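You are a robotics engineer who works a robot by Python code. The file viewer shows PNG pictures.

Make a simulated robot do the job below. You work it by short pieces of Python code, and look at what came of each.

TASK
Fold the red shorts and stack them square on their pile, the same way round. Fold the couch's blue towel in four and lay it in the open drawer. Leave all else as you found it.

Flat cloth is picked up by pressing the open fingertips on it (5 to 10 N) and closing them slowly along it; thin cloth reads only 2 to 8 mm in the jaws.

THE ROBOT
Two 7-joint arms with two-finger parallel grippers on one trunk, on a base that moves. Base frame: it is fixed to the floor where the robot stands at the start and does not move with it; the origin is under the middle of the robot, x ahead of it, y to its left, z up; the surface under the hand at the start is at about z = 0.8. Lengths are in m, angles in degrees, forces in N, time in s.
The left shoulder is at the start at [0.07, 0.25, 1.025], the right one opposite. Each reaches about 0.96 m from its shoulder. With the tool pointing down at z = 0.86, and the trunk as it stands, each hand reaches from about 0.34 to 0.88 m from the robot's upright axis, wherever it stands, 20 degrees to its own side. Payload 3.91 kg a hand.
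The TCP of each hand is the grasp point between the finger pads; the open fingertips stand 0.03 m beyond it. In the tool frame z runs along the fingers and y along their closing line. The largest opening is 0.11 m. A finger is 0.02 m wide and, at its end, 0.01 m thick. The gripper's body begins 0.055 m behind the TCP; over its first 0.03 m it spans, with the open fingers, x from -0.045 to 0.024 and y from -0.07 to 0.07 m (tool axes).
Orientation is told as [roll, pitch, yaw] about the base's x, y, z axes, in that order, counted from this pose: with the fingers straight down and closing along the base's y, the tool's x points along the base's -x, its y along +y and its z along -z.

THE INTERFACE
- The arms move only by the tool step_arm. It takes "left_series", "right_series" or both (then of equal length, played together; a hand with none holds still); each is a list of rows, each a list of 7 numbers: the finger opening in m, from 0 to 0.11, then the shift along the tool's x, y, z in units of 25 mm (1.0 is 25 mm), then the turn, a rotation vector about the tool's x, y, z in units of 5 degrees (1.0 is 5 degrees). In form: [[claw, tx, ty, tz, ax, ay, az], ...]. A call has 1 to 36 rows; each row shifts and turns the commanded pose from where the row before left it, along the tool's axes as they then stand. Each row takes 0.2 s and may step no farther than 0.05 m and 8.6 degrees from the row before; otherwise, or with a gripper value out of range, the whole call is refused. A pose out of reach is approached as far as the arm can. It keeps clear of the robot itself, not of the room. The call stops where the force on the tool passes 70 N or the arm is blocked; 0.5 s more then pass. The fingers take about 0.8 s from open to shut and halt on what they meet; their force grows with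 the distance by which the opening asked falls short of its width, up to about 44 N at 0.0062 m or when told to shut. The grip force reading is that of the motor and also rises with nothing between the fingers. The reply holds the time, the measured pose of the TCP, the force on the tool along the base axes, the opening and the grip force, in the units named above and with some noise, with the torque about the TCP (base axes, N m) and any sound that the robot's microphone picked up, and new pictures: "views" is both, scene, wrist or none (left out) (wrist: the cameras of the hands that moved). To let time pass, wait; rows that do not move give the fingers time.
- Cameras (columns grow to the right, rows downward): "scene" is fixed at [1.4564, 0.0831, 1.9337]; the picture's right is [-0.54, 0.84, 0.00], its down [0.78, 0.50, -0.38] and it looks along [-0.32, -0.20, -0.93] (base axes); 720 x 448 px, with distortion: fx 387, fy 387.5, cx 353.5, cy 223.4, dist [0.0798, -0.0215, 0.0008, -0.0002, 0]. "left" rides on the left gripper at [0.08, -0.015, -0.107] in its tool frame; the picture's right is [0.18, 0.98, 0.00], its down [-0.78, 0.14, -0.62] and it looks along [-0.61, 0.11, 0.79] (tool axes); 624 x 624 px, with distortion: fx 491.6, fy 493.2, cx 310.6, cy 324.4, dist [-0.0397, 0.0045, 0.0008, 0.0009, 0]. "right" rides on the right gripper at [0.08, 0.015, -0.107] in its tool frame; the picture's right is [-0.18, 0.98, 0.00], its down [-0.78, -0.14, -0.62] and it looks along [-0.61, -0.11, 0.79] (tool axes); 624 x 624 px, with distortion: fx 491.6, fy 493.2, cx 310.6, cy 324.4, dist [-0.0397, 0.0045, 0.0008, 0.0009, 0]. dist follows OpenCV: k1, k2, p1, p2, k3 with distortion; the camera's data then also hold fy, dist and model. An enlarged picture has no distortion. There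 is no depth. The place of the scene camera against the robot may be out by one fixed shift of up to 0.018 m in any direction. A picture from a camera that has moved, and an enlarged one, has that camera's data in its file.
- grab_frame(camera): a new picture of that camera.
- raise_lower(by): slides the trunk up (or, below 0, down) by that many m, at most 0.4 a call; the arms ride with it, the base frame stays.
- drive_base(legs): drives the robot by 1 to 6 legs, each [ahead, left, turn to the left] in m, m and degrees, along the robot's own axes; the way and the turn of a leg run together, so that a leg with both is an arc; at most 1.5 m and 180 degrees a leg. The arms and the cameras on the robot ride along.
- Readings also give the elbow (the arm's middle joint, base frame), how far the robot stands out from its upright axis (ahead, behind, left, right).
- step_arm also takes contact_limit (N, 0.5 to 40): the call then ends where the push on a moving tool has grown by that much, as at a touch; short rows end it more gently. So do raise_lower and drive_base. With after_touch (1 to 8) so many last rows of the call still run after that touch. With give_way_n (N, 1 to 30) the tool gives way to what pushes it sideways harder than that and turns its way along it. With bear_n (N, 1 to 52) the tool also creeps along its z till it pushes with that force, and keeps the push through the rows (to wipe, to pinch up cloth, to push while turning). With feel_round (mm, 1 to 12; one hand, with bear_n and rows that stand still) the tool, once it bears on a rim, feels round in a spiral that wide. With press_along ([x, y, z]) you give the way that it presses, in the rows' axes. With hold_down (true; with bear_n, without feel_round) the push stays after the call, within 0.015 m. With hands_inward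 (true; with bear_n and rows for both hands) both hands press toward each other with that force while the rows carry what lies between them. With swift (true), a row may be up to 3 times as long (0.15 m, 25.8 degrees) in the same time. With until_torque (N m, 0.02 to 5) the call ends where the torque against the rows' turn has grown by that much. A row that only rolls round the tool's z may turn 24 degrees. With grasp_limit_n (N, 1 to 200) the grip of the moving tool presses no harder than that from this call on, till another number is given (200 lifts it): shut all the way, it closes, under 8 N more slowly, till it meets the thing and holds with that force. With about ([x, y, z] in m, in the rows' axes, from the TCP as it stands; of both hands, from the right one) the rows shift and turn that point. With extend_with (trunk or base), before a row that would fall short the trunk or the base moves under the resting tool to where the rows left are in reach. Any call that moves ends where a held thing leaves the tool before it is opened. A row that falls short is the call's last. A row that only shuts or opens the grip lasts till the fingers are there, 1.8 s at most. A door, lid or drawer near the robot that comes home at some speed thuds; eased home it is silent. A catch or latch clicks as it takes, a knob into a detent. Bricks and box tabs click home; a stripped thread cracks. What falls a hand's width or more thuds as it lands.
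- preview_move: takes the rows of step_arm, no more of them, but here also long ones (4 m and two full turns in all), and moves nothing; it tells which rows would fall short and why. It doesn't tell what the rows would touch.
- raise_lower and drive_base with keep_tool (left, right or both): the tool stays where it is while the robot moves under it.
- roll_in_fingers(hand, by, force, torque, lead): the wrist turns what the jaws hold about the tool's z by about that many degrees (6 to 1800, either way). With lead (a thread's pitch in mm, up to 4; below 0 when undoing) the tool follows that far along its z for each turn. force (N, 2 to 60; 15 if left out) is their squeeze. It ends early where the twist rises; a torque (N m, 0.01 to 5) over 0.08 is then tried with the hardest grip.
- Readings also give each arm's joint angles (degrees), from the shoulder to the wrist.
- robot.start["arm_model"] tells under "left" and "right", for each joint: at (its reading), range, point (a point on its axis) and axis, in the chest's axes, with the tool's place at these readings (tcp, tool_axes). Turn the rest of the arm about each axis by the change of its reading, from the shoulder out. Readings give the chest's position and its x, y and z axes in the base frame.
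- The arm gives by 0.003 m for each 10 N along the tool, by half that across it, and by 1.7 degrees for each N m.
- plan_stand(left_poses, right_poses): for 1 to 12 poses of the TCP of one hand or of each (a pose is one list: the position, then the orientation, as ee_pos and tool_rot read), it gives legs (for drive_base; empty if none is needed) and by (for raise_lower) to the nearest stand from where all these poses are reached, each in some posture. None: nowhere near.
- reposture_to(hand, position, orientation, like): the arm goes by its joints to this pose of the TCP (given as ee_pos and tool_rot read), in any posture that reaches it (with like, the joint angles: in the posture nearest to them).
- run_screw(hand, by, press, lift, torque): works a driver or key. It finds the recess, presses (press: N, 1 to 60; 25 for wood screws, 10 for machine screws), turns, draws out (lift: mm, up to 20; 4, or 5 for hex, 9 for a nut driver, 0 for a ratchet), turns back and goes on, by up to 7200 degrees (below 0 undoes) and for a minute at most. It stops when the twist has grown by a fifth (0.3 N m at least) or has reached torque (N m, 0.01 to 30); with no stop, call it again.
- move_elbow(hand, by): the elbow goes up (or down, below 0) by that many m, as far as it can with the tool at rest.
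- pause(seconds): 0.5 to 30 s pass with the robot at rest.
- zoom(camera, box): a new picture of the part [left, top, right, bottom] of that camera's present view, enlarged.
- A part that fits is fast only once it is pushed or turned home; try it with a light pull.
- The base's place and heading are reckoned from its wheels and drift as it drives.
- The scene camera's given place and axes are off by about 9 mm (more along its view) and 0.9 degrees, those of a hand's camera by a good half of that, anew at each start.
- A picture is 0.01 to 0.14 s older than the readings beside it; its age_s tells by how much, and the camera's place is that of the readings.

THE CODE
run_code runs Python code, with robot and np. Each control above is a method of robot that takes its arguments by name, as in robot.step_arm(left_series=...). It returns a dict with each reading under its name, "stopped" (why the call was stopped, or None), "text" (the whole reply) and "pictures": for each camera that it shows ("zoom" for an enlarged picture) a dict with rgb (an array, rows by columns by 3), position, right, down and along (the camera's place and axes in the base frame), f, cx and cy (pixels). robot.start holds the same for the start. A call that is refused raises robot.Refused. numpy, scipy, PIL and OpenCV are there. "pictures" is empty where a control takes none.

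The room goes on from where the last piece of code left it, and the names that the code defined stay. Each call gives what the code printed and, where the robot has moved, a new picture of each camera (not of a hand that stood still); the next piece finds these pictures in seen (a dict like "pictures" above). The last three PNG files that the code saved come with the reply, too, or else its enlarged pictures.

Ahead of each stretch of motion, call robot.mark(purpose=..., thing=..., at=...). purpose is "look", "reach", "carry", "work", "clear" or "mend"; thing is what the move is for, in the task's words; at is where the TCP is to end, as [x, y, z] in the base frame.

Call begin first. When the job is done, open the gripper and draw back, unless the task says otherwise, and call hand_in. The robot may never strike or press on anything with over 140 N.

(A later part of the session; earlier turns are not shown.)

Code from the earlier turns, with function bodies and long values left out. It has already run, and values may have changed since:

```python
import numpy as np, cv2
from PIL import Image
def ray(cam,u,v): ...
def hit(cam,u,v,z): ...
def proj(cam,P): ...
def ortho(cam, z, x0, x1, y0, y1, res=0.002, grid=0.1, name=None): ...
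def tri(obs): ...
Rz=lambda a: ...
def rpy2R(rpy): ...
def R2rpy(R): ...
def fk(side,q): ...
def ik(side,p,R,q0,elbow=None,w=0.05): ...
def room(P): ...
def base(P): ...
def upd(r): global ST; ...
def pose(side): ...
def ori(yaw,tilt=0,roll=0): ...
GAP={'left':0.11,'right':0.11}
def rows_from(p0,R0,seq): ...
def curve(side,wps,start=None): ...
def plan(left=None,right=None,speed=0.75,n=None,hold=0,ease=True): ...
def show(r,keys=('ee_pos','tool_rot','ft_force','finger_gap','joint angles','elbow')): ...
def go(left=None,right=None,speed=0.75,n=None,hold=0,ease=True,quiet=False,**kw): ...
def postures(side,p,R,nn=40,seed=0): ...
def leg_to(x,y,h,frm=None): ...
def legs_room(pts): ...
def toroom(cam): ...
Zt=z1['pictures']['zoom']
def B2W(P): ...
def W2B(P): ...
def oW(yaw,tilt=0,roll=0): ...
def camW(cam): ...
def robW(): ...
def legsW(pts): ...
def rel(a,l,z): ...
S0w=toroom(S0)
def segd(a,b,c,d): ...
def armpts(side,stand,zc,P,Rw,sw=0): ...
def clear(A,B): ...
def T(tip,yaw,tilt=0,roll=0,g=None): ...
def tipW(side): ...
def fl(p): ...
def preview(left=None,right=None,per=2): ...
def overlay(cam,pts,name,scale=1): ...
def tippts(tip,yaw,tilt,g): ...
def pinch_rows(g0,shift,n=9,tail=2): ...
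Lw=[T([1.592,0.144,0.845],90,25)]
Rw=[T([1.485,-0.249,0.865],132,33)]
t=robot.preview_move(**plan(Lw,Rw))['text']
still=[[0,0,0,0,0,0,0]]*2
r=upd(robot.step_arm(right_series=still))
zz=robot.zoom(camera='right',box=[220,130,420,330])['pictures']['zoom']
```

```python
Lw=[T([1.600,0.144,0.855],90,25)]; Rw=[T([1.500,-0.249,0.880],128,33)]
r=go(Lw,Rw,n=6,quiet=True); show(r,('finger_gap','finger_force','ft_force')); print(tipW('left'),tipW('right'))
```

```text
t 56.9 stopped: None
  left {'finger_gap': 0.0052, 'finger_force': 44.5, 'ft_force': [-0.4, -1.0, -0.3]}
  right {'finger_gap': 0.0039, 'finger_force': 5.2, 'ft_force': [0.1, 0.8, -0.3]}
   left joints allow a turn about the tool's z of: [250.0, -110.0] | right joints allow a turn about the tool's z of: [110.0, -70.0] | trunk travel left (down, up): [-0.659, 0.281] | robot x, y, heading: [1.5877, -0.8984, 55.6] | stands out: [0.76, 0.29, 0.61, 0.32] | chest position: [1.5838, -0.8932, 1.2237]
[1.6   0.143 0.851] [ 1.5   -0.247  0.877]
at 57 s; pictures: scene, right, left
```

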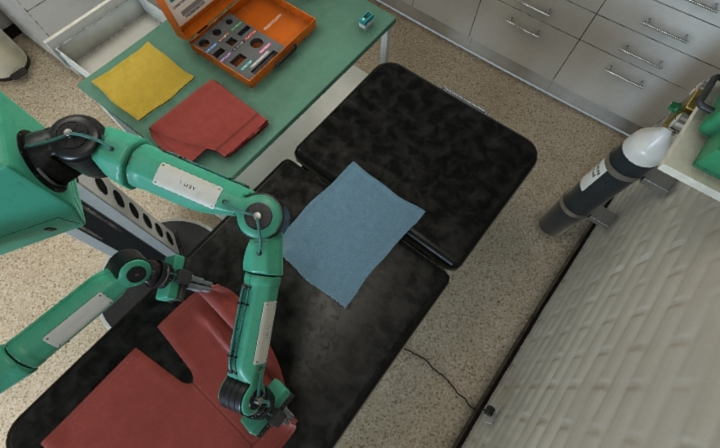

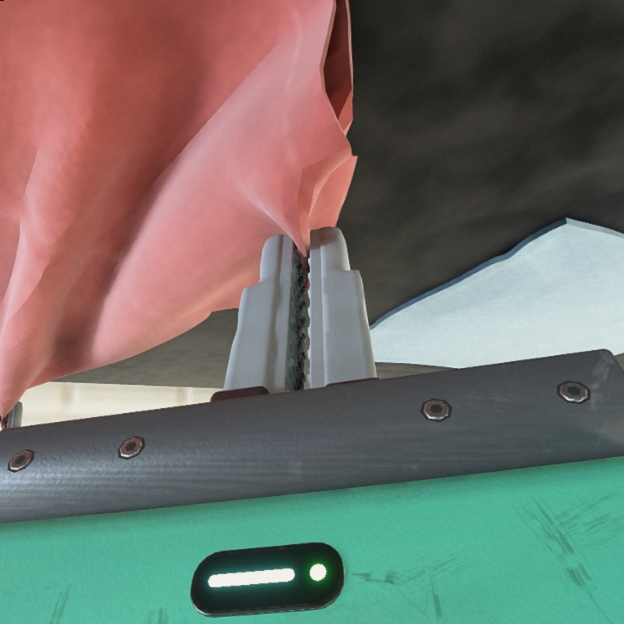

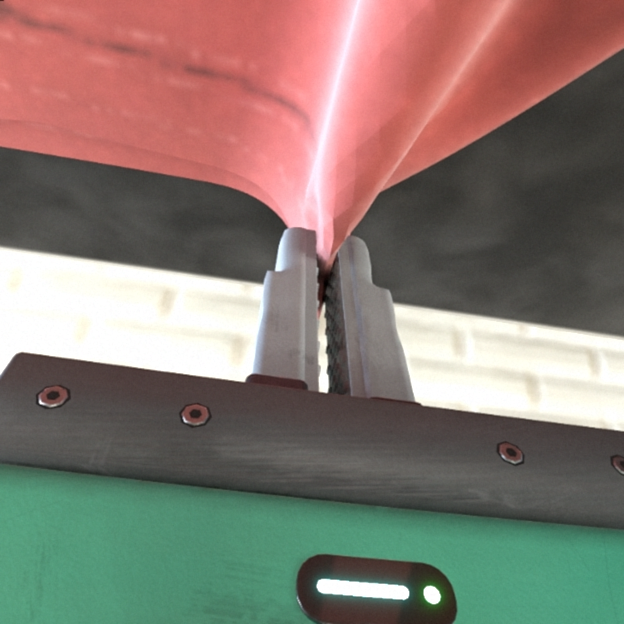

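```python
Lw=[];Rw=[]
for ph,k in[(45,0.90),(68,0.92),(90,0.93),(115,0.92),(140,0.92),(160,0.94)]:
    c,s=-np.cos(np.radians(ph)),np.sin(np.radians(ph))
    Lw.append(T([1.706+0.137*k*c,0.144,0.808+0.137*k*s],90,25))
    Rw.append(T([1.706+0.268*k*c,-0.248,0.808+0.268*k*s],140-95*ph/180,33-8*ph/180))
pl=plan(Lw,Rw,speed=0.6); t=robot.preview_move(**pl)['text']; print(len(pl['left_series']),t)
if t.startswith('every'):
    r=go(Lw,Rw,speed=0.6,hold=2,quiet=True); show(r,('finger_gap','finger_force','ft_force','joint angles')); print(tipW('left'),tipW('right'))
```

```text
22 every row is in reach
t 62.8 stopped: None
  left {'finger_gap': 0.005, 'finger_force': 44.1, 'ft_force': [-0.3, -1.3, 0.0], 'joint angles': [79.8, 16.3, -98.6, 50.5, 65.2, -64.4, 70.1]}
  right {'finger_gap': 0.0041, 'finger_force': 6.2, 'ft_force': [0.0, 1.4, -0.8], 'joint angles': [69.3, 30.9, -88.3, 117.3, -136.1, 91.7, -86.4]}
   left joints allow a turn about the tool's z of: [240.0, -110.0] | right joints allow a turn about the tool's z of: [290.0, -120.0] | trunk travel left (down, up): [-0.659, 0.281] | robot x, y, heading: [1.5877, -0.8984, 55.6] | stands out: [0.86, 0.29, 0.42, 0.51] | chest position: [1.5865, -0.8943, 1.2227]
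[1.827 0.144 0.852] [ 1.943 -0.248  0.893]
at 63 s; pictures: scene, right, left
```

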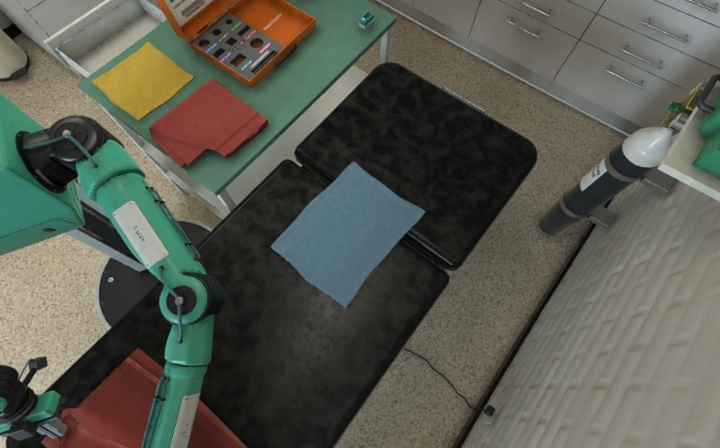

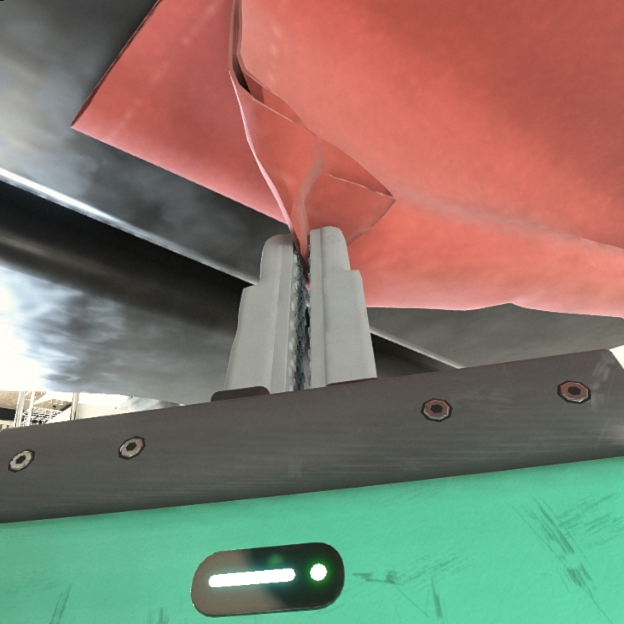

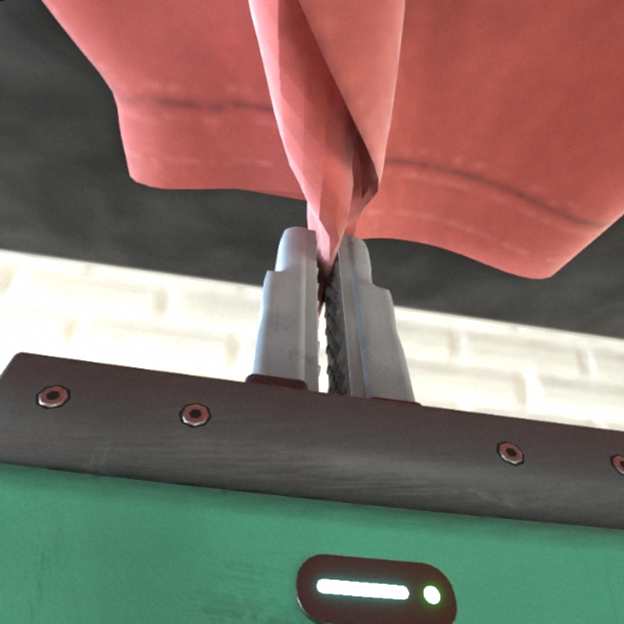

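```python
L9w=camW(seen['left']); R9w=camW(seen['right'])
for z in(0.803,0.808): print(z,'hem',hit(R9w,72,126,z),hit(R9w,160,0,z),'band',hit(L9w,113,92,z),'wcorner',hit(L9w,131,179,z),hit(L9w,300,197,z),'foldend',hit(L9w,545,278,z+0.005),hit(L9w,624,213,z+0.005))
print(hit(S0w,39,443,0.803))
print(robot.preview_move(**plan([T([1.842,0.144,0.83],90,25,-15),T([1.845,0.144,0.822],90,25,-25)],[T([1.966,-0.248,0.85],48,25,-15),T([1.976,-0.248,0.825],46,25,-30)]))['text'])
print(ori(90,25,25)[:,2],ori(90,25,-25)[:,2])
Image.fromarray(seen['left']['rgb'][::-1,::-1]).save('a.png'); Image.fromarray(seen['right']['rgb'][::-1,::-1]).save('b.png')
zz=robot.zoom(camera='scene',box=[0,300,280,448])['pictures']['zoom']; Image.fromarray(zz['rgb']).save('c.png')
```

```text
0.803 hem [ 2.025 -0.302  0.803] [ 1.953 -0.303  0.803] band [1.9   0.135 0.803] wcorner [1.901 0.177 0.803] [1.831 0.171 0.803] foldend [1.708 0.193 0.808] [1.705 0.143 0.808]
0.808 hem [ 2.02  -0.304  0.808] [ 1.95  -0.305  0.808] band [1.898 0.13  0.808] wcorner [1.899 0.171 0.808] [1.831 0.166 0.808] foldend [1.713 0.186 0.813] [1.71  0.138 0.813]
[ 2.017 -0.304  0.803]
every row is in reach
[-0.423  0.383 -0.821] [ 0.423  0.383 -0.821]
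at 63 s; pictures: scene, a.png, b.png, c.png
```

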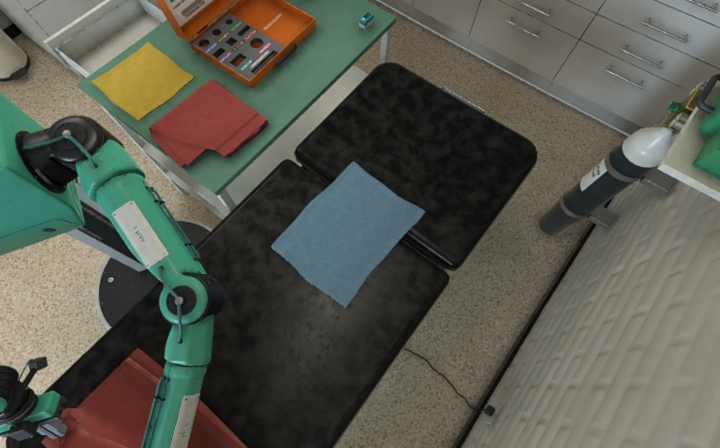

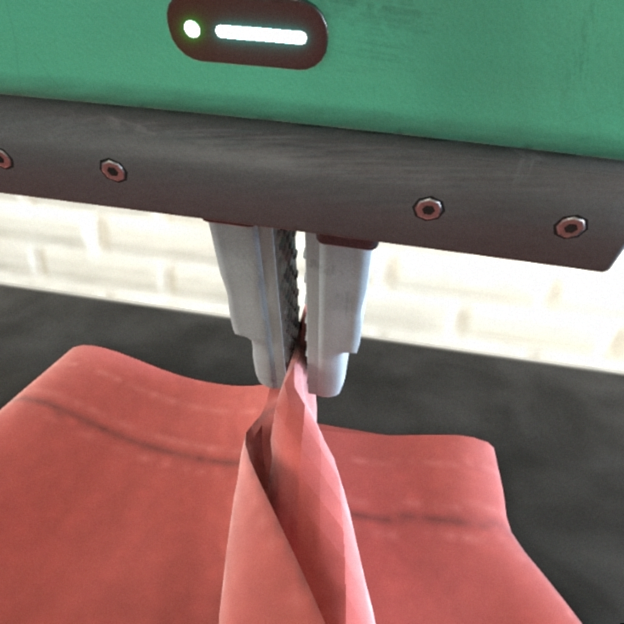

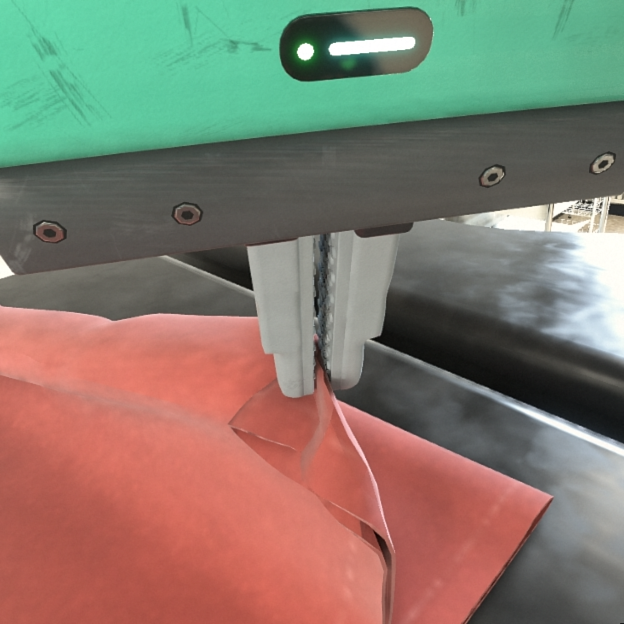

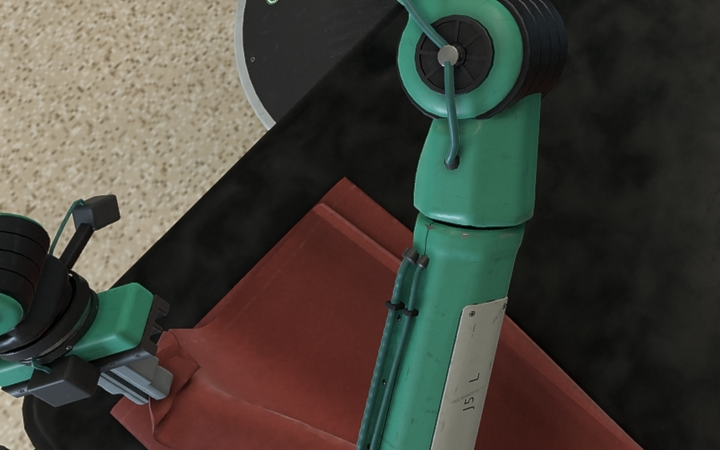

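```python
Lw=[T([1.840,0.144,0.834],90,28,5),T([1.846,0.144,0.821],90,30,10)]
Rw=[T([1.966,-0.247,0.852],48,22,12),T([1.977,-0.247,0.822],46,20,25)]
t=robot.preview_move(**plan(Lw,Rw))['text']; print(t)
if t.startswith('every'):
    r=go(Lw,Rw,speed=0.5,quiet=True); show(r,('finger_gap','ft_force','joint angles')); print(tipW('left'),tipW('right'))
    Lw=[T([1.852,0.144,0.826],90,30,8,g=0.04)]; Rw=[T([1.983,-0.252,0.829],46,20,22,g=0.04)]
    robot.mark(purpose='clear',thing='red shorts',at=fl(Rw[-1][0]))
    r=go(Lw,Rw,n=4,hold=2,quiet=True); show(r,('finger_gap','ft_force','joint angles')); print(tipW('left'),tipW('right'))
```

```text
every row is in reach
t 65.4 stopped: None
  left {'finger_gap': 0.005, 'ft_force': [0.6, -0.1, 1.4], 'joint angles': [76.9, 4.3, -102.4, 34.5, 60.1, -67.7, 72.3]}
  right {'finger_gap': 0.0039, 'ft_force': [-0.1, 1.3, 0.1], 'joint angles': [57.1, 45.0, -84.2, 114.2, -138.6, 57.8, -90.4]}
   left joints allow a turn about the tool's z of: [240.0, -100.0] | right joints allow a turn about the tool's z of: [320.0, -140.0] | trunk travel left (down, up): [-0.659, 0.281] | robot x, y, heading: [1.5877, -0.8984, 55.6] | stands out: [0.87, 0.29, 0.34, 0.59] | chest position: [1.5872, -0.8949, 1.2227]
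[1.847 0.144 0.822] [ 1.977 -0.248  0.822]
t 66.6 stopped: None
  left {'finger_gap': 0.04, 'ft_force': [0.4, 0.6, 0.2], 'joint angles': [77.2, 5.6, -101.8, 37.1, 59.7, -66.6, 73.2]}
  right {'finger_gap': 0.0398, 'ft_force': [0.2, 0.2, -0.2], 'joint angles': [58.5, 44.8, -84.4, 115.0, -137.4, 61.9, -89.9]}
   left joints allow a turn about the tool's z of: [240.0, -100.0] | right joints allow a turn about the tool's z of: [310.0, -130.0] | trunk travel left (down, up): [-0.659, 0.281] | robot x, y, heading: [1.5877, -0.8984, 55.6] | stands out: [0.88, 0.29, 0.35, 0.59] | chest position: [1.5873, -0.8949, 1.2227]
[1.852 0.144 0.825] [ 1.983 -0.253  0.829]
at 67 s; pictures: scene, right, left
```

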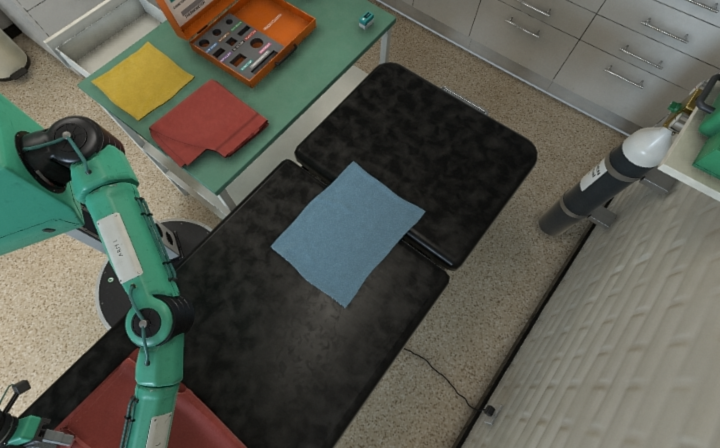

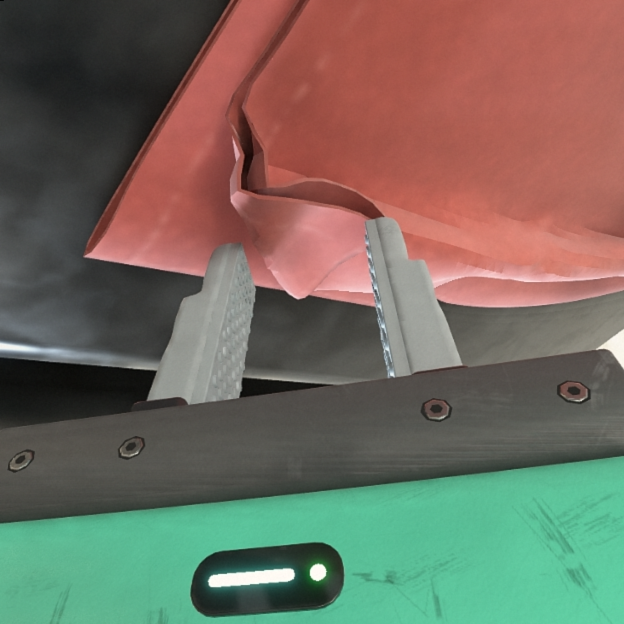

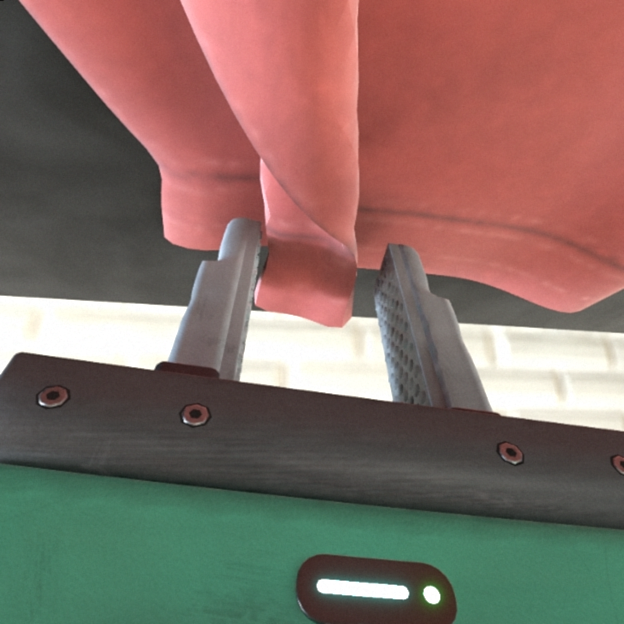

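```python
L10w=camW(seen['left']); R10w=camW(seen['right'])
Image.fromarray(seen['left']['rgb'][::-1,::-1]).save('a.png')
zz=robot.zoom(camera='right',box=[180,40,580,440])['pictures']['zoom']; Image.fromarray(zz['rgb'][::-1,::-1]).save('b.png')
ortho(R10w,0.814,1.8,2.1,-0.36,-0.02,res=0.0005,grid=0.05,name='c.png')
print(R10w['position'],L10w['position'])
for p in[(300,298),(240,197),(385,216),(245,100),(440,288),(308,0)]: print(p,hit(R10w,*p,0.813),hit(R10w,*p,0.825))
for p in[(357,0),(357,230),(345,325),(256,305),(262,160),(180,0)]: print(p,hit(L10w,*p,0.815),hit(L10w,*p,0.83),hit(L10w,*p,0.84))
```

```text
[ 1.927 -0.365  0.926] [1.886 0.007 0.902]
(300, 298) [ 2.01  -0.223  0.813] [ 2.001 -0.238  0.825]
(240, 197) [ 1.98  -0.277  0.813] [ 1.974 -0.286  0.825]
(385, 216) [ 1.964 -0.219  0.813] [ 1.96  -0.235  0.825]
(245, 100) [ 1.955 -0.294  0.813] [ 1.952 -0.302  0.825]
(440, 288) [ 1.982 -0.147  0.813] [ 1.976 -0.17   0.825]
(308, 0) [ 1.928 -0.295  0.813] [ 1.928 -0.303  0.825]
(357, 0) [1.861 0.065 0.815] [1.866 0.055 0.83 ] [1.868 0.048 0.84 ]
(357, 230) [1.837 0.141 0.815] [1.845 0.118 0.83 ] [1.851 0.102 0.84 ]
(345, 325) [1.815 0.227 0.815] [1.827 0.189 0.83 ] [1.835 0.164 0.84 ]
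(256, 305) [1.862 0.209 0.815] [1.866 0.174 0.83 ] [1.869 0.151 0.84 ]
(262, 160) [1.872 0.112 0.815] [1.875 0.094 0.83 ] [1.876 0.082 0.84 ]
(180, 0) [1.893 0.071 0.815] [1.892 0.06  0.83 ] [1.891 0.053 0.84 ]
at 67 s; pictures: a.png, b.png, c.png
```

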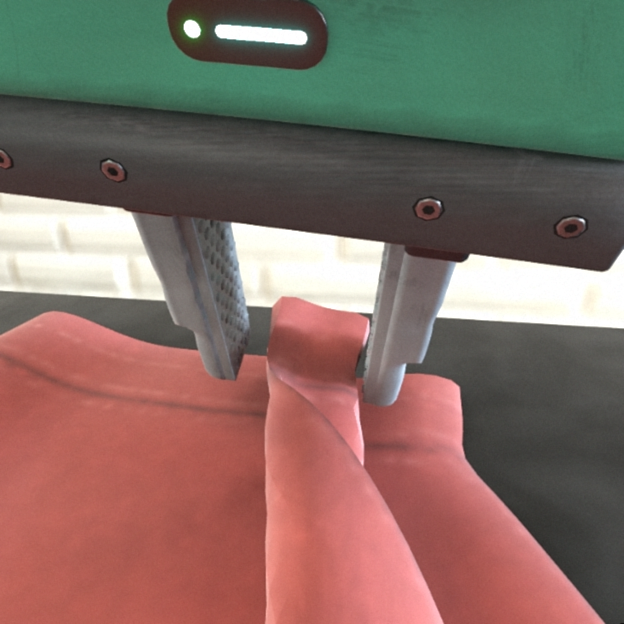

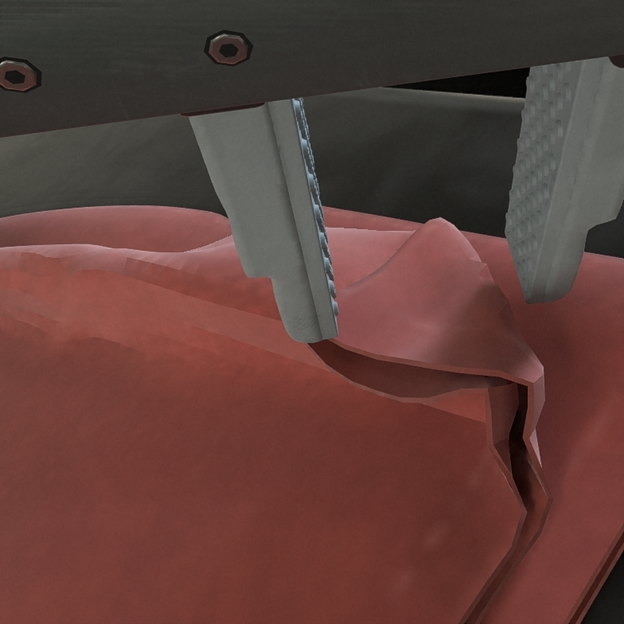

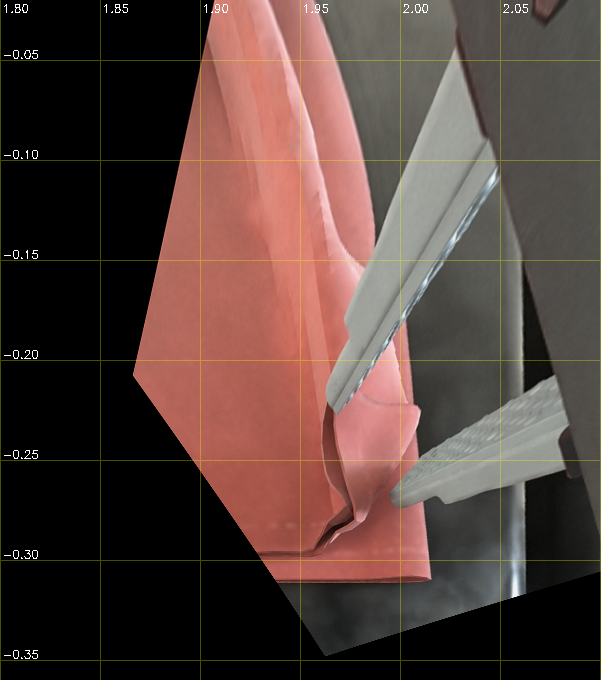

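```python
Lw=[T([1.885,0.144,0.826],90,32,0),T([1.908,0.140,0.830],90,33,-8),T([1.905,0.125,0.90],85,25,-12)]
Rw=[T([2.012,-0.286,0.828],46,18,18),T([2.040,-0.316,0.830],46,15,14),T([2.03,-0.29,0.92],50,8,4)]
pl=plan(Lw,Rw,speed=0.4); t=robot.preview_move(**pl)['text']; print(len(pl['left_series']),t)
if t.startswith('every'):
    robot.mark(purpose='work',thing='red shorts (stroke the edge flat)',at=fl(Rw[-1][0]))
    r=go(Lw,Rw,speed=0.4,hold=1,quiet=True); show(r,('finger_gap','ft_force','joint angles')); print(tipW('left'),tipW('right'))
```

```text
12 every row is in reach
t 69.8 stopped: None
  left {'finger_gap': 0.04, 'ft_force': [-0.3, 0.4, 0.0], 'joint angles': [81.6, 15.6, -94.4, 53.1, 70.2, -57.0, 63.4]}
  right {'finger_gap': 0.0398, 'ft_force': [0.3, -0.1, 0.0], 'joint angles': [72.3, 45.4, -81.7, 114.5, -110.7, 86.1, -98.5]}
   left joints allow a turn about the tool's z of: [230.0, -110.0] | right joints allow a turn about the tool's z of: [290.0, -70.0] | trunk travel left (down, up): [-0.659, 0.281] | robot x, y, heading: [1.5877, -0.8984, 55.6] | stands out: [0.88, 0.29, 0.41, 0.6] | chest position: [1.5872, -0.8945, 1.2238]
[1.904 0.125 0.901] [ 2.029 -0.29   0.92 ]
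at 70 s; pictures: scene, right, left
```

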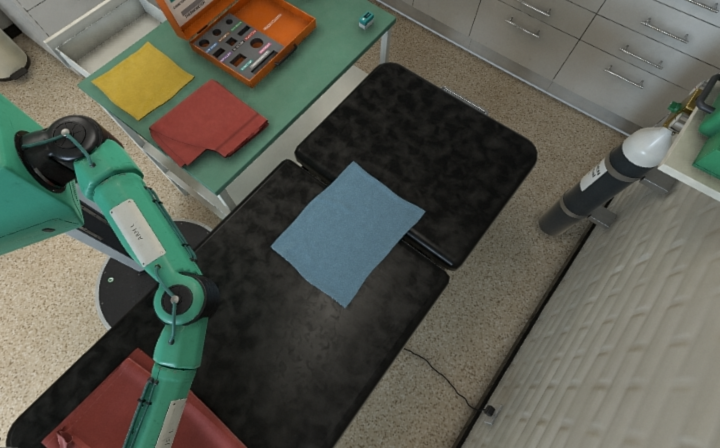

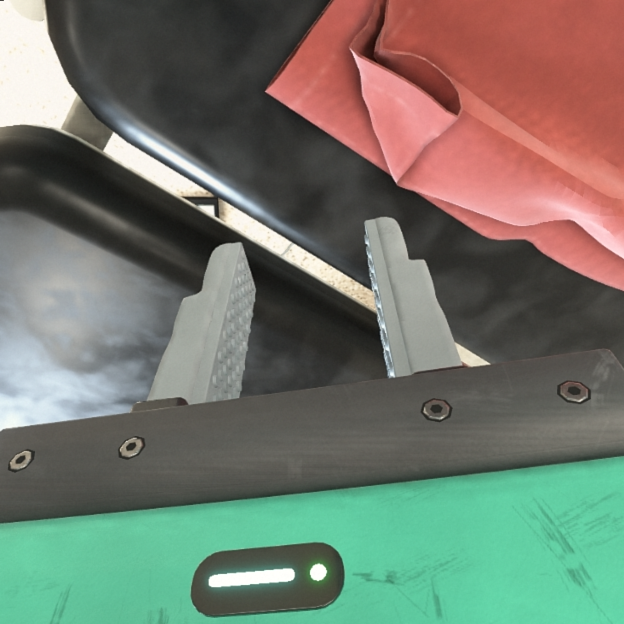

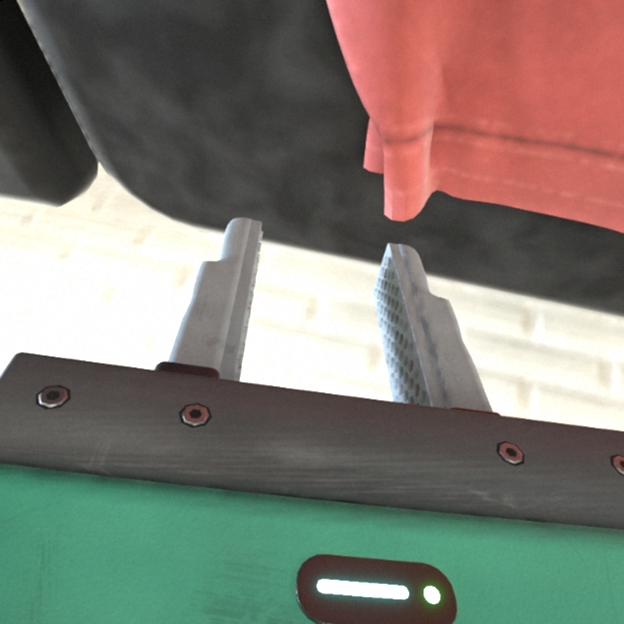

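```python
L11w=camW(seen['left']); R11w=camW(seen['right'])
zz=robot.zoom(camera='right',box=[254,0,624,370])['pictures']['zoom']; Image.fromarray(zz['rgb'][::-1,::-1]).save('a.png')
zs=robot.zoom(camera='scene',box=[20,340,190,448])['pictures']['zoom']; Image.fromarray(zs['rgb']).save('b.png')
a=ortho(R11w,0.812,1.8,2.1,-0.36,0.22,res=0.0007,grid=0.05); b=ortho(L11w,0.812,1.7,2.0,-0.36,0.22,res=0.0007,grid=0.05); c=ortho(toroom(zs),0.812,1.68,2.06,-0.36,0.22,res=0.0007,grid=0.05)
Image.fromarray(np.hstack([a,b,c])).save('c.png')
for nm,a,b in[('peak',(300,298),(397,184)),('hemkink',(238,196),(351,47)),('corner',(385,217),(461,113)),('lowcorner',(84,256),(265,91))]: print(nm,*tri([(R10w,*a),(R11w,*b)]))
```

```text
peak [ 2.019 -0.216  0.805] [array([-8.3,  2.8]), array([ 6.8, -1.1])]
hemkink [ 1.981 -0.288  0.82 ] [array([-20.6,   7. ]), array([14. , -2.9])]
corner [ 1.968 -0.226  0.816] [array([-14.7,   7.6]), array([11.9, -5.2])]
lowcorner [ 2.028 -0.303  0.798] [array([-4.5,  0.2]), array([2.7, 0.7])]
at 70 s; pictures: a.png, b.png, c.png
```

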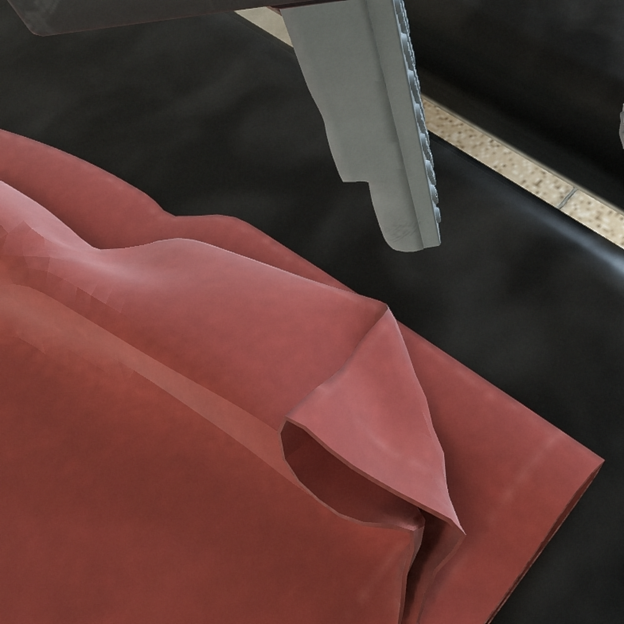

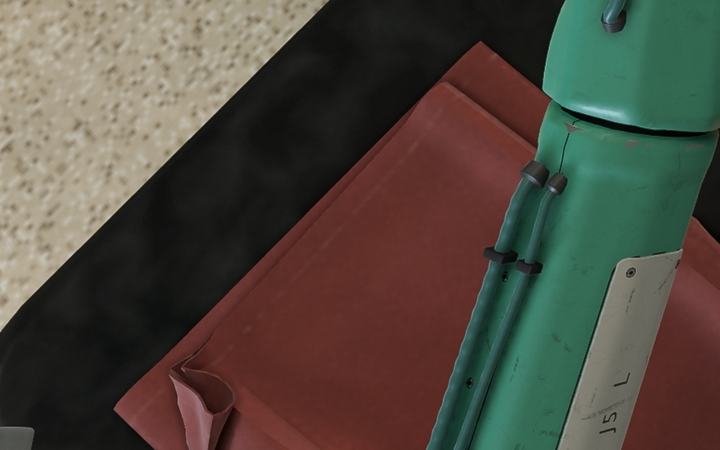

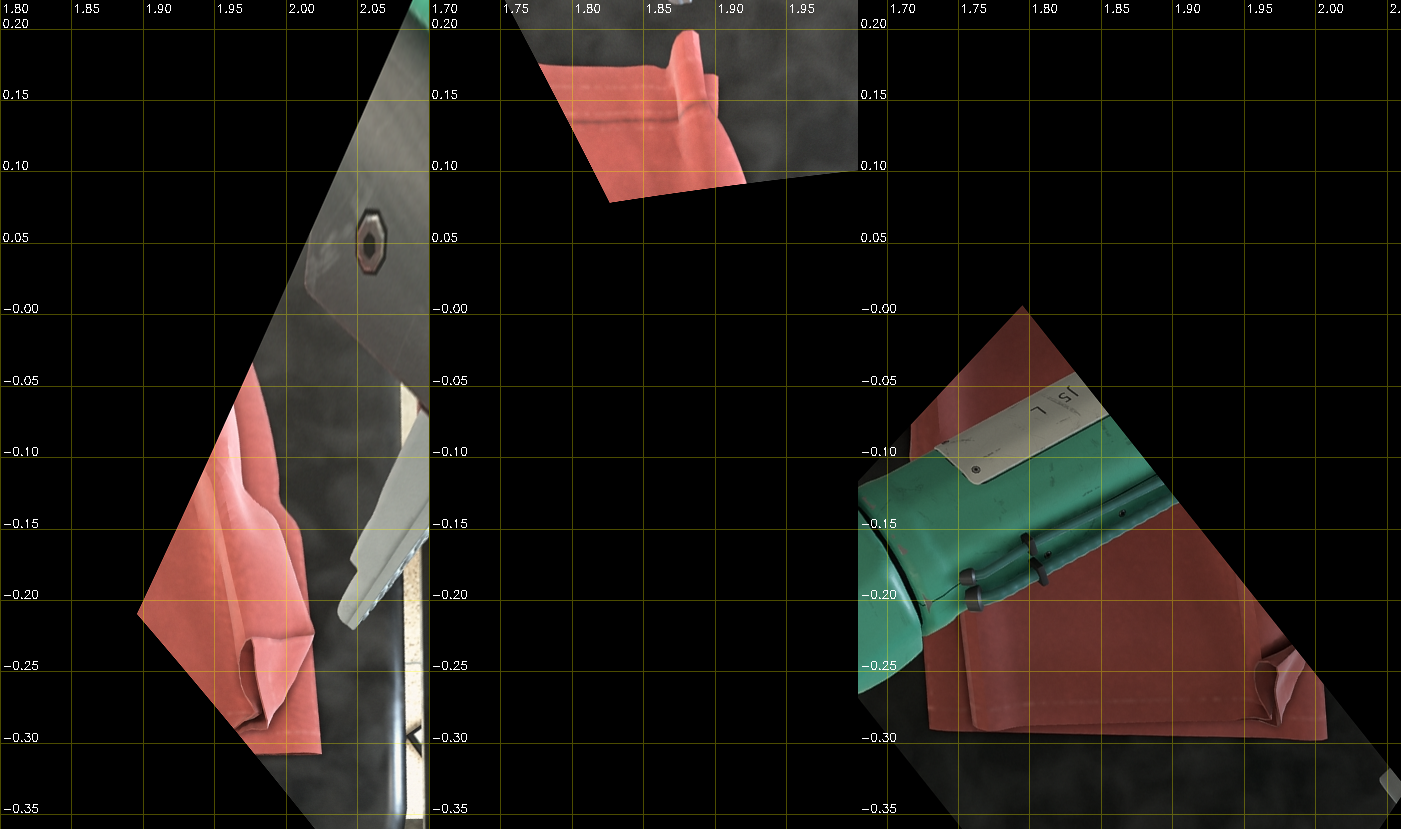

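```python
d=np.array([np.cos(np.radians(-33)),np.sin(np.radians(-33)),0]); g=0.07
p0=np.array([1.951,-0.221,0.8125])+d*g/2
Rw=[T(p0+[0,0,0.035],57,0,-5,g=g),T(p0,57,0,-5)]
Lw=[T([1.83,0.02,0.98],50,10,-4,g=0.06),T([1.78,-0.06,1.02],10,0,0,g=0.07)]
t=robot.preview_move(**plan(Lw,Rw))['text']; print(t)
if t.startswith('every'):
    robot.mark(purpose='mend',thing='red shorts (turned-back hem corner)',at=fl(T(p0+d*0.1,57,0,-5)[0]))
    r=go(Lw,Rw,hold=2,quiet=True); show(r,('finger_gap','ft_force')); print(tipW('left'),tipW('right'))
```

```text
every row is in reach
t 74.1 stopped: None
  left {'finger_gap': 0.0687, 'ft_force': [0.1, 0.4, 0.5]}
  right {'finger_gap': 0.0697, 'ft_force': [0.1, -0.2, 0.5]}
   left joints allow a turn about the tool's z of: [170.0, -170.0] | right joints allow a turn about the tool's z of: [300.0, -60.0] | trunk travel left (down, up): [-0.659, 0.281] | robot x, y, heading: [1.5877, -0.8984, 55.6] | stands out: [0.7, 0.29, 0.52, 0.49] | chest position: [1.5863, -0.8941, 1.2238]
[ 1.781 -0.06   1.02 ] [ 1.98  -0.24   0.813]
at 74 s; pictures: scene, right, left
```

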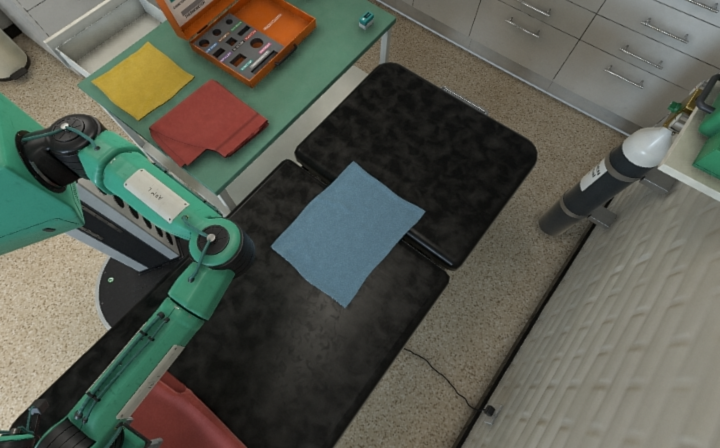

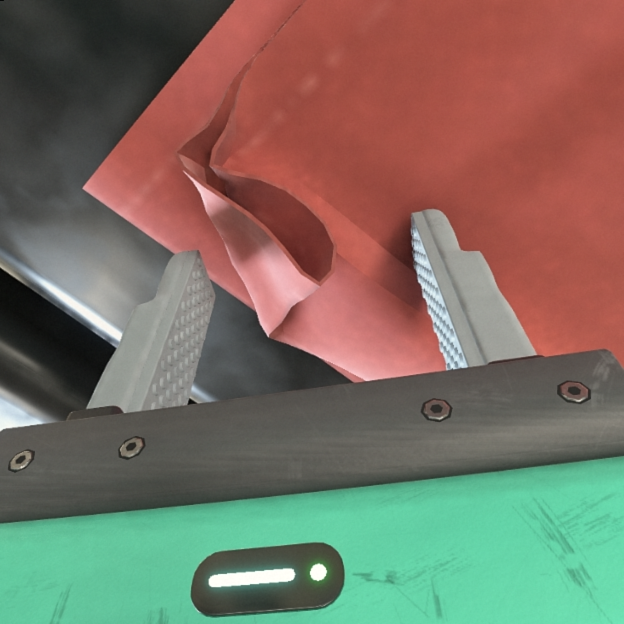

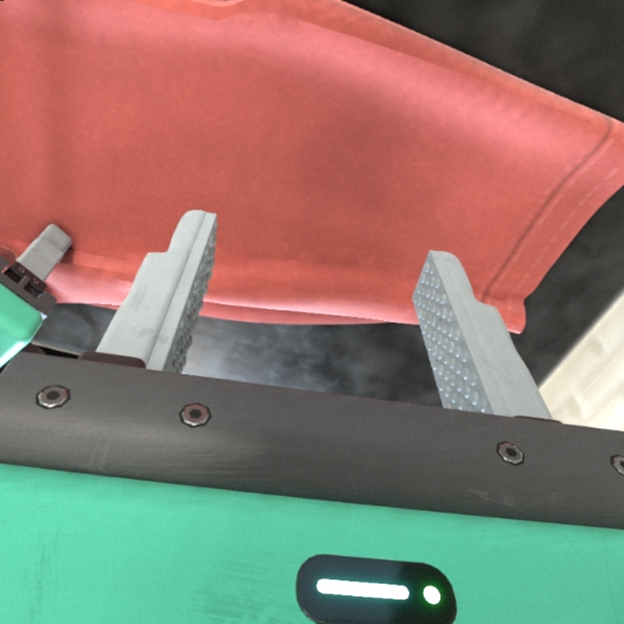

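```python
Rw=[T(p0+d*0.045+[0.002,0.003,0],57,0,-5),T(p0+d*0.088+[0,0,-0.001],57,0,-5),T(p0+d*0.095+[-0.005,0.01,0.04],55,0,-4),T([2.0,-0.23,0.93],45,0,0)]
pl=plan(None,Rw,speed=0.35); t=robot.preview_move(**pl)['text']; print(len(pl['right_series']),t)
if t.startswith('every'):
    r=go(None,Rw,speed=0.35,hold=1,quiet=True); show(r,('finger_gap','ft_force')); print(tipW('right'))
    Image.fromarray(robot.grab_frame(camera='left')['pictures']['left']['rgb'][::-1,::-1]).save('a.png')
```

```text
16 every row is in reach
t 78.0 stopped: None
  left {'finger_gap': 0.0687, 'ft_force': [0.1, 0.2, -0.2]}
  right {'finger_gap': 0.0697, 'ft_force': [0.2, -0.2, 0.3]}
   right joints allow a turn about the tool's z of: [280.0, -70.0] | trunk travel left (down, up): [-0.659, 0.281] | robot x, y, heading: [1.5877, -0.8984, 55.6] | stands out: [0.7, 0.29, 0.52, 0.52] | chest position: [1.5863, -0.894, 1.2238]
[ 1.999 -0.229  0.93 ]
at 78 s; pictures: scene, right, a.png
```

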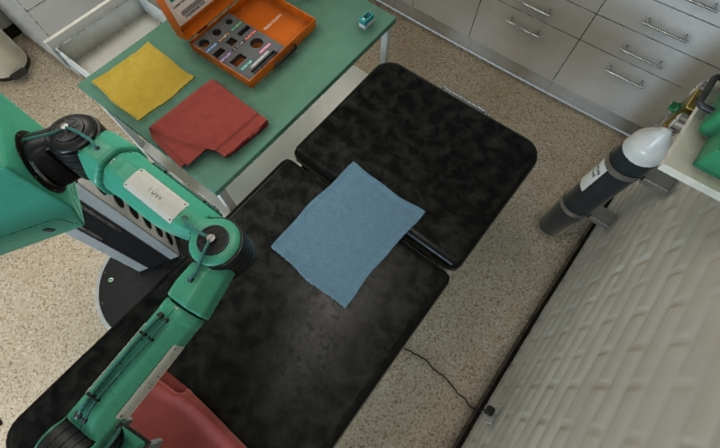

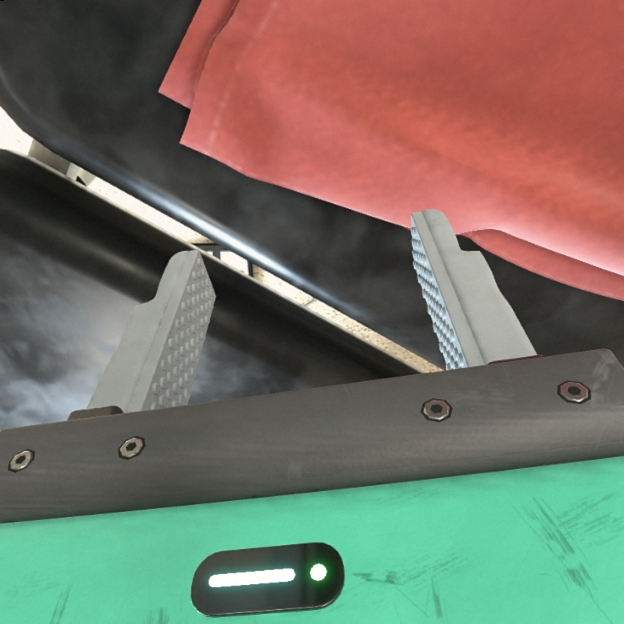

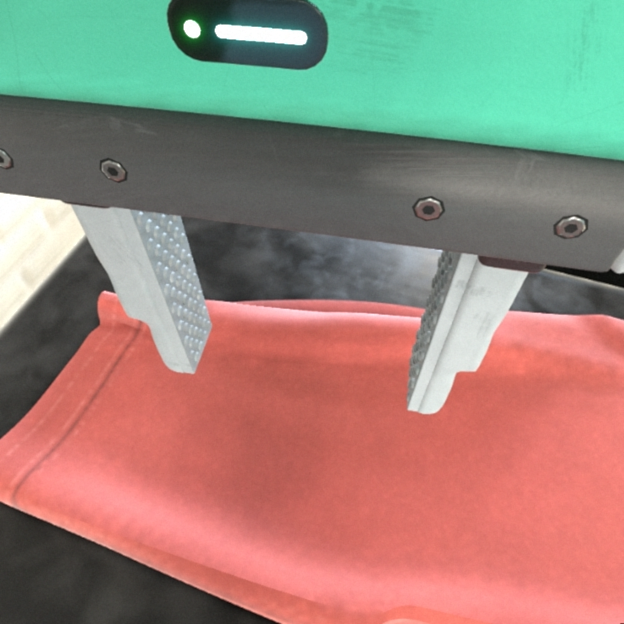

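```python
L12w=camW(robot.grab_frame(camera='left')['pictures']['left']); R12w=camW(seen['right'])
a=ortho(L12w,0.812,1.66,2.08,-0.36,0.22,res=0.0007,grid=0.05); b=ortho(R12w,0.812,1.78,2.10,-0.36,0.22,res=0.0007,grid=0.05)
Image.fromarray(np.hstack([a,b])).save('c.png'); print(L12w['position'],R12w['position'])
zz=robot.zoom(camera='left',box=[150,0,500,350])['pictures']['zoom']; Image.fromarray(zz['rgb'][::-1,::-1]).save('a.png')
zz=robot.zoom(camera='right',box=[324,30,624,330])['pictures']['zoom']; Image.fromarray(zz['rgb'][::-1,::-1]).save('b.png')
```

```text
[ 1.704 -0.089  1.158] [ 1.931 -0.274  1.067]
at 78 s; pictures: c.png, a.png, b.png
```

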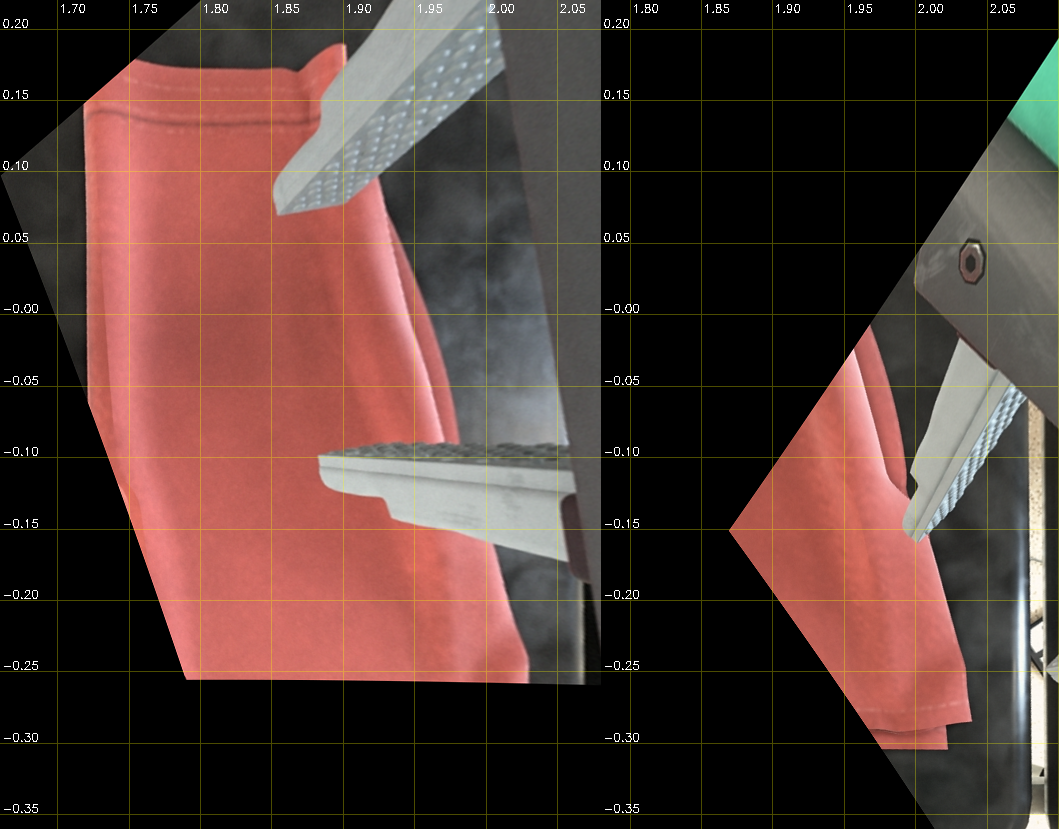

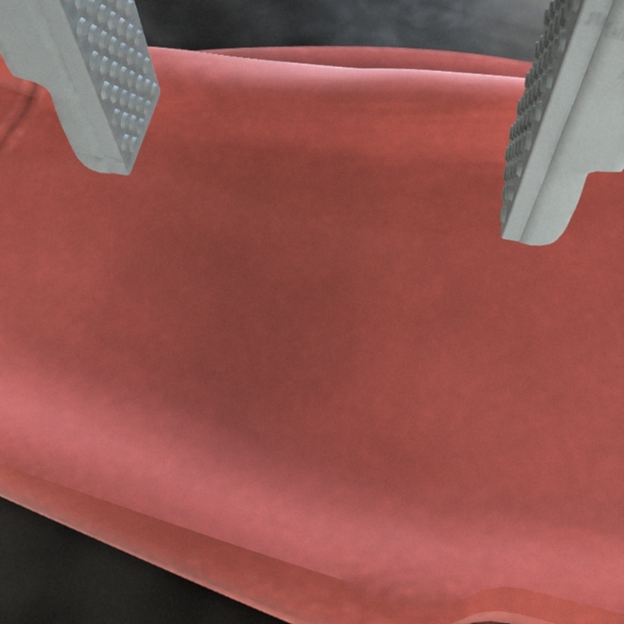

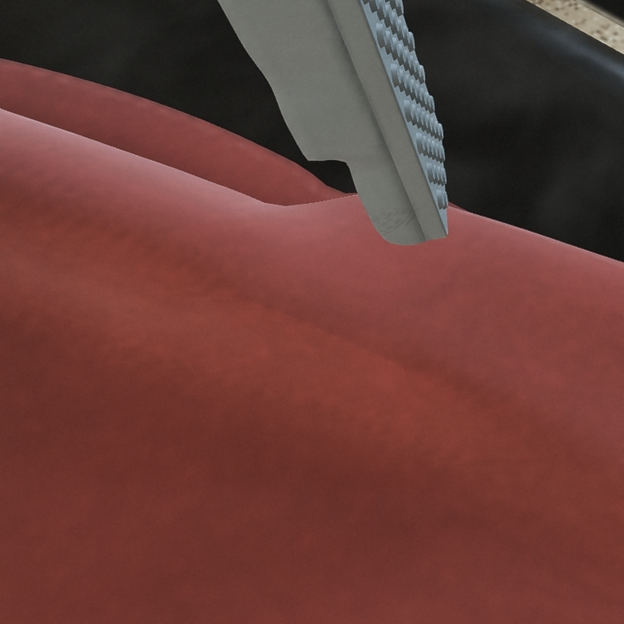

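```python
vf=-0.103
Lw=[T([1.766,vf+0.005,0.92],2,0,g=0.09),T([1.764,vf,0.835],0,0,g=0.09)]
Rw=[T([1.955,vf-0.03,0.90],12,-12,g=0.09),T([1.941,vf,0.838],0,-15,g=0.09)]
t=robot.preview_move(**plan(Lw,Rw))['text']; print(t)
t2=robot.preview_move(**plan(Lw+[T([1.764,vf,0.80],0,0)],Rw+[T([1.941,vf,0.80],0,-15)]))['text']; print(t2)
for z in(0.885,): print('case corners',[hit(toroom(Zt),*p,z) for p in[(493,165),(367,82),(621,37)]])
if t.startswith('every') and t2.startswith('every'):
    robot.mark(purpose='reach',thing='red shorts (crosswise fold line)',at=fl(T([1.941,vf,0.808],0,-15)[0]))
    r=go(Lw,Rw,hold=1,quiet=True); show(r,('finger_gap','ft_force','joint angles')); print(tipW('left'),tipW('right'))
```

```text
every row is in reach
every row is in reach
case corners [array([ 0.924, -0.626,  0.885]), array([ 0.929, -0.926,  0.885]), array([ 0.571, -0.649,  0.885])]
t 80.5 stopped: None
  left {'finger_gap': 0.0907, 'ft_force': [0.2, 0.1, 0.2], 'joint angles': [80.0, 32.6, -100.9, 93.4, 80.2, -74.6, -0.4]}
  right {'finger_gap': 0.0907, 'ft_force': [0.3, 0.2, 0.1], 'joint angles': [67.9, 14.4, -77.0, 64.5, -98.3, 81.4, -69.8]}
   left joints allow a turn about the tool's z of: [170.0, -170.0] | right joints allow a turn about the tool's z of: [240.0, -100.0] | trunk travel left (down, up): [-0.659, 0.281] | robot x, y, heading: [1.5877, -0.8984, 55.6] | stands out: [0.76, 0.29, 0.53, 0.41] | chest position: [1.586, -0.8938, 1.2238]
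[ 1.763 -0.103  0.835] [ 1.94  -0.103  0.838]
at 81 s; pictures: scene, right, left
```

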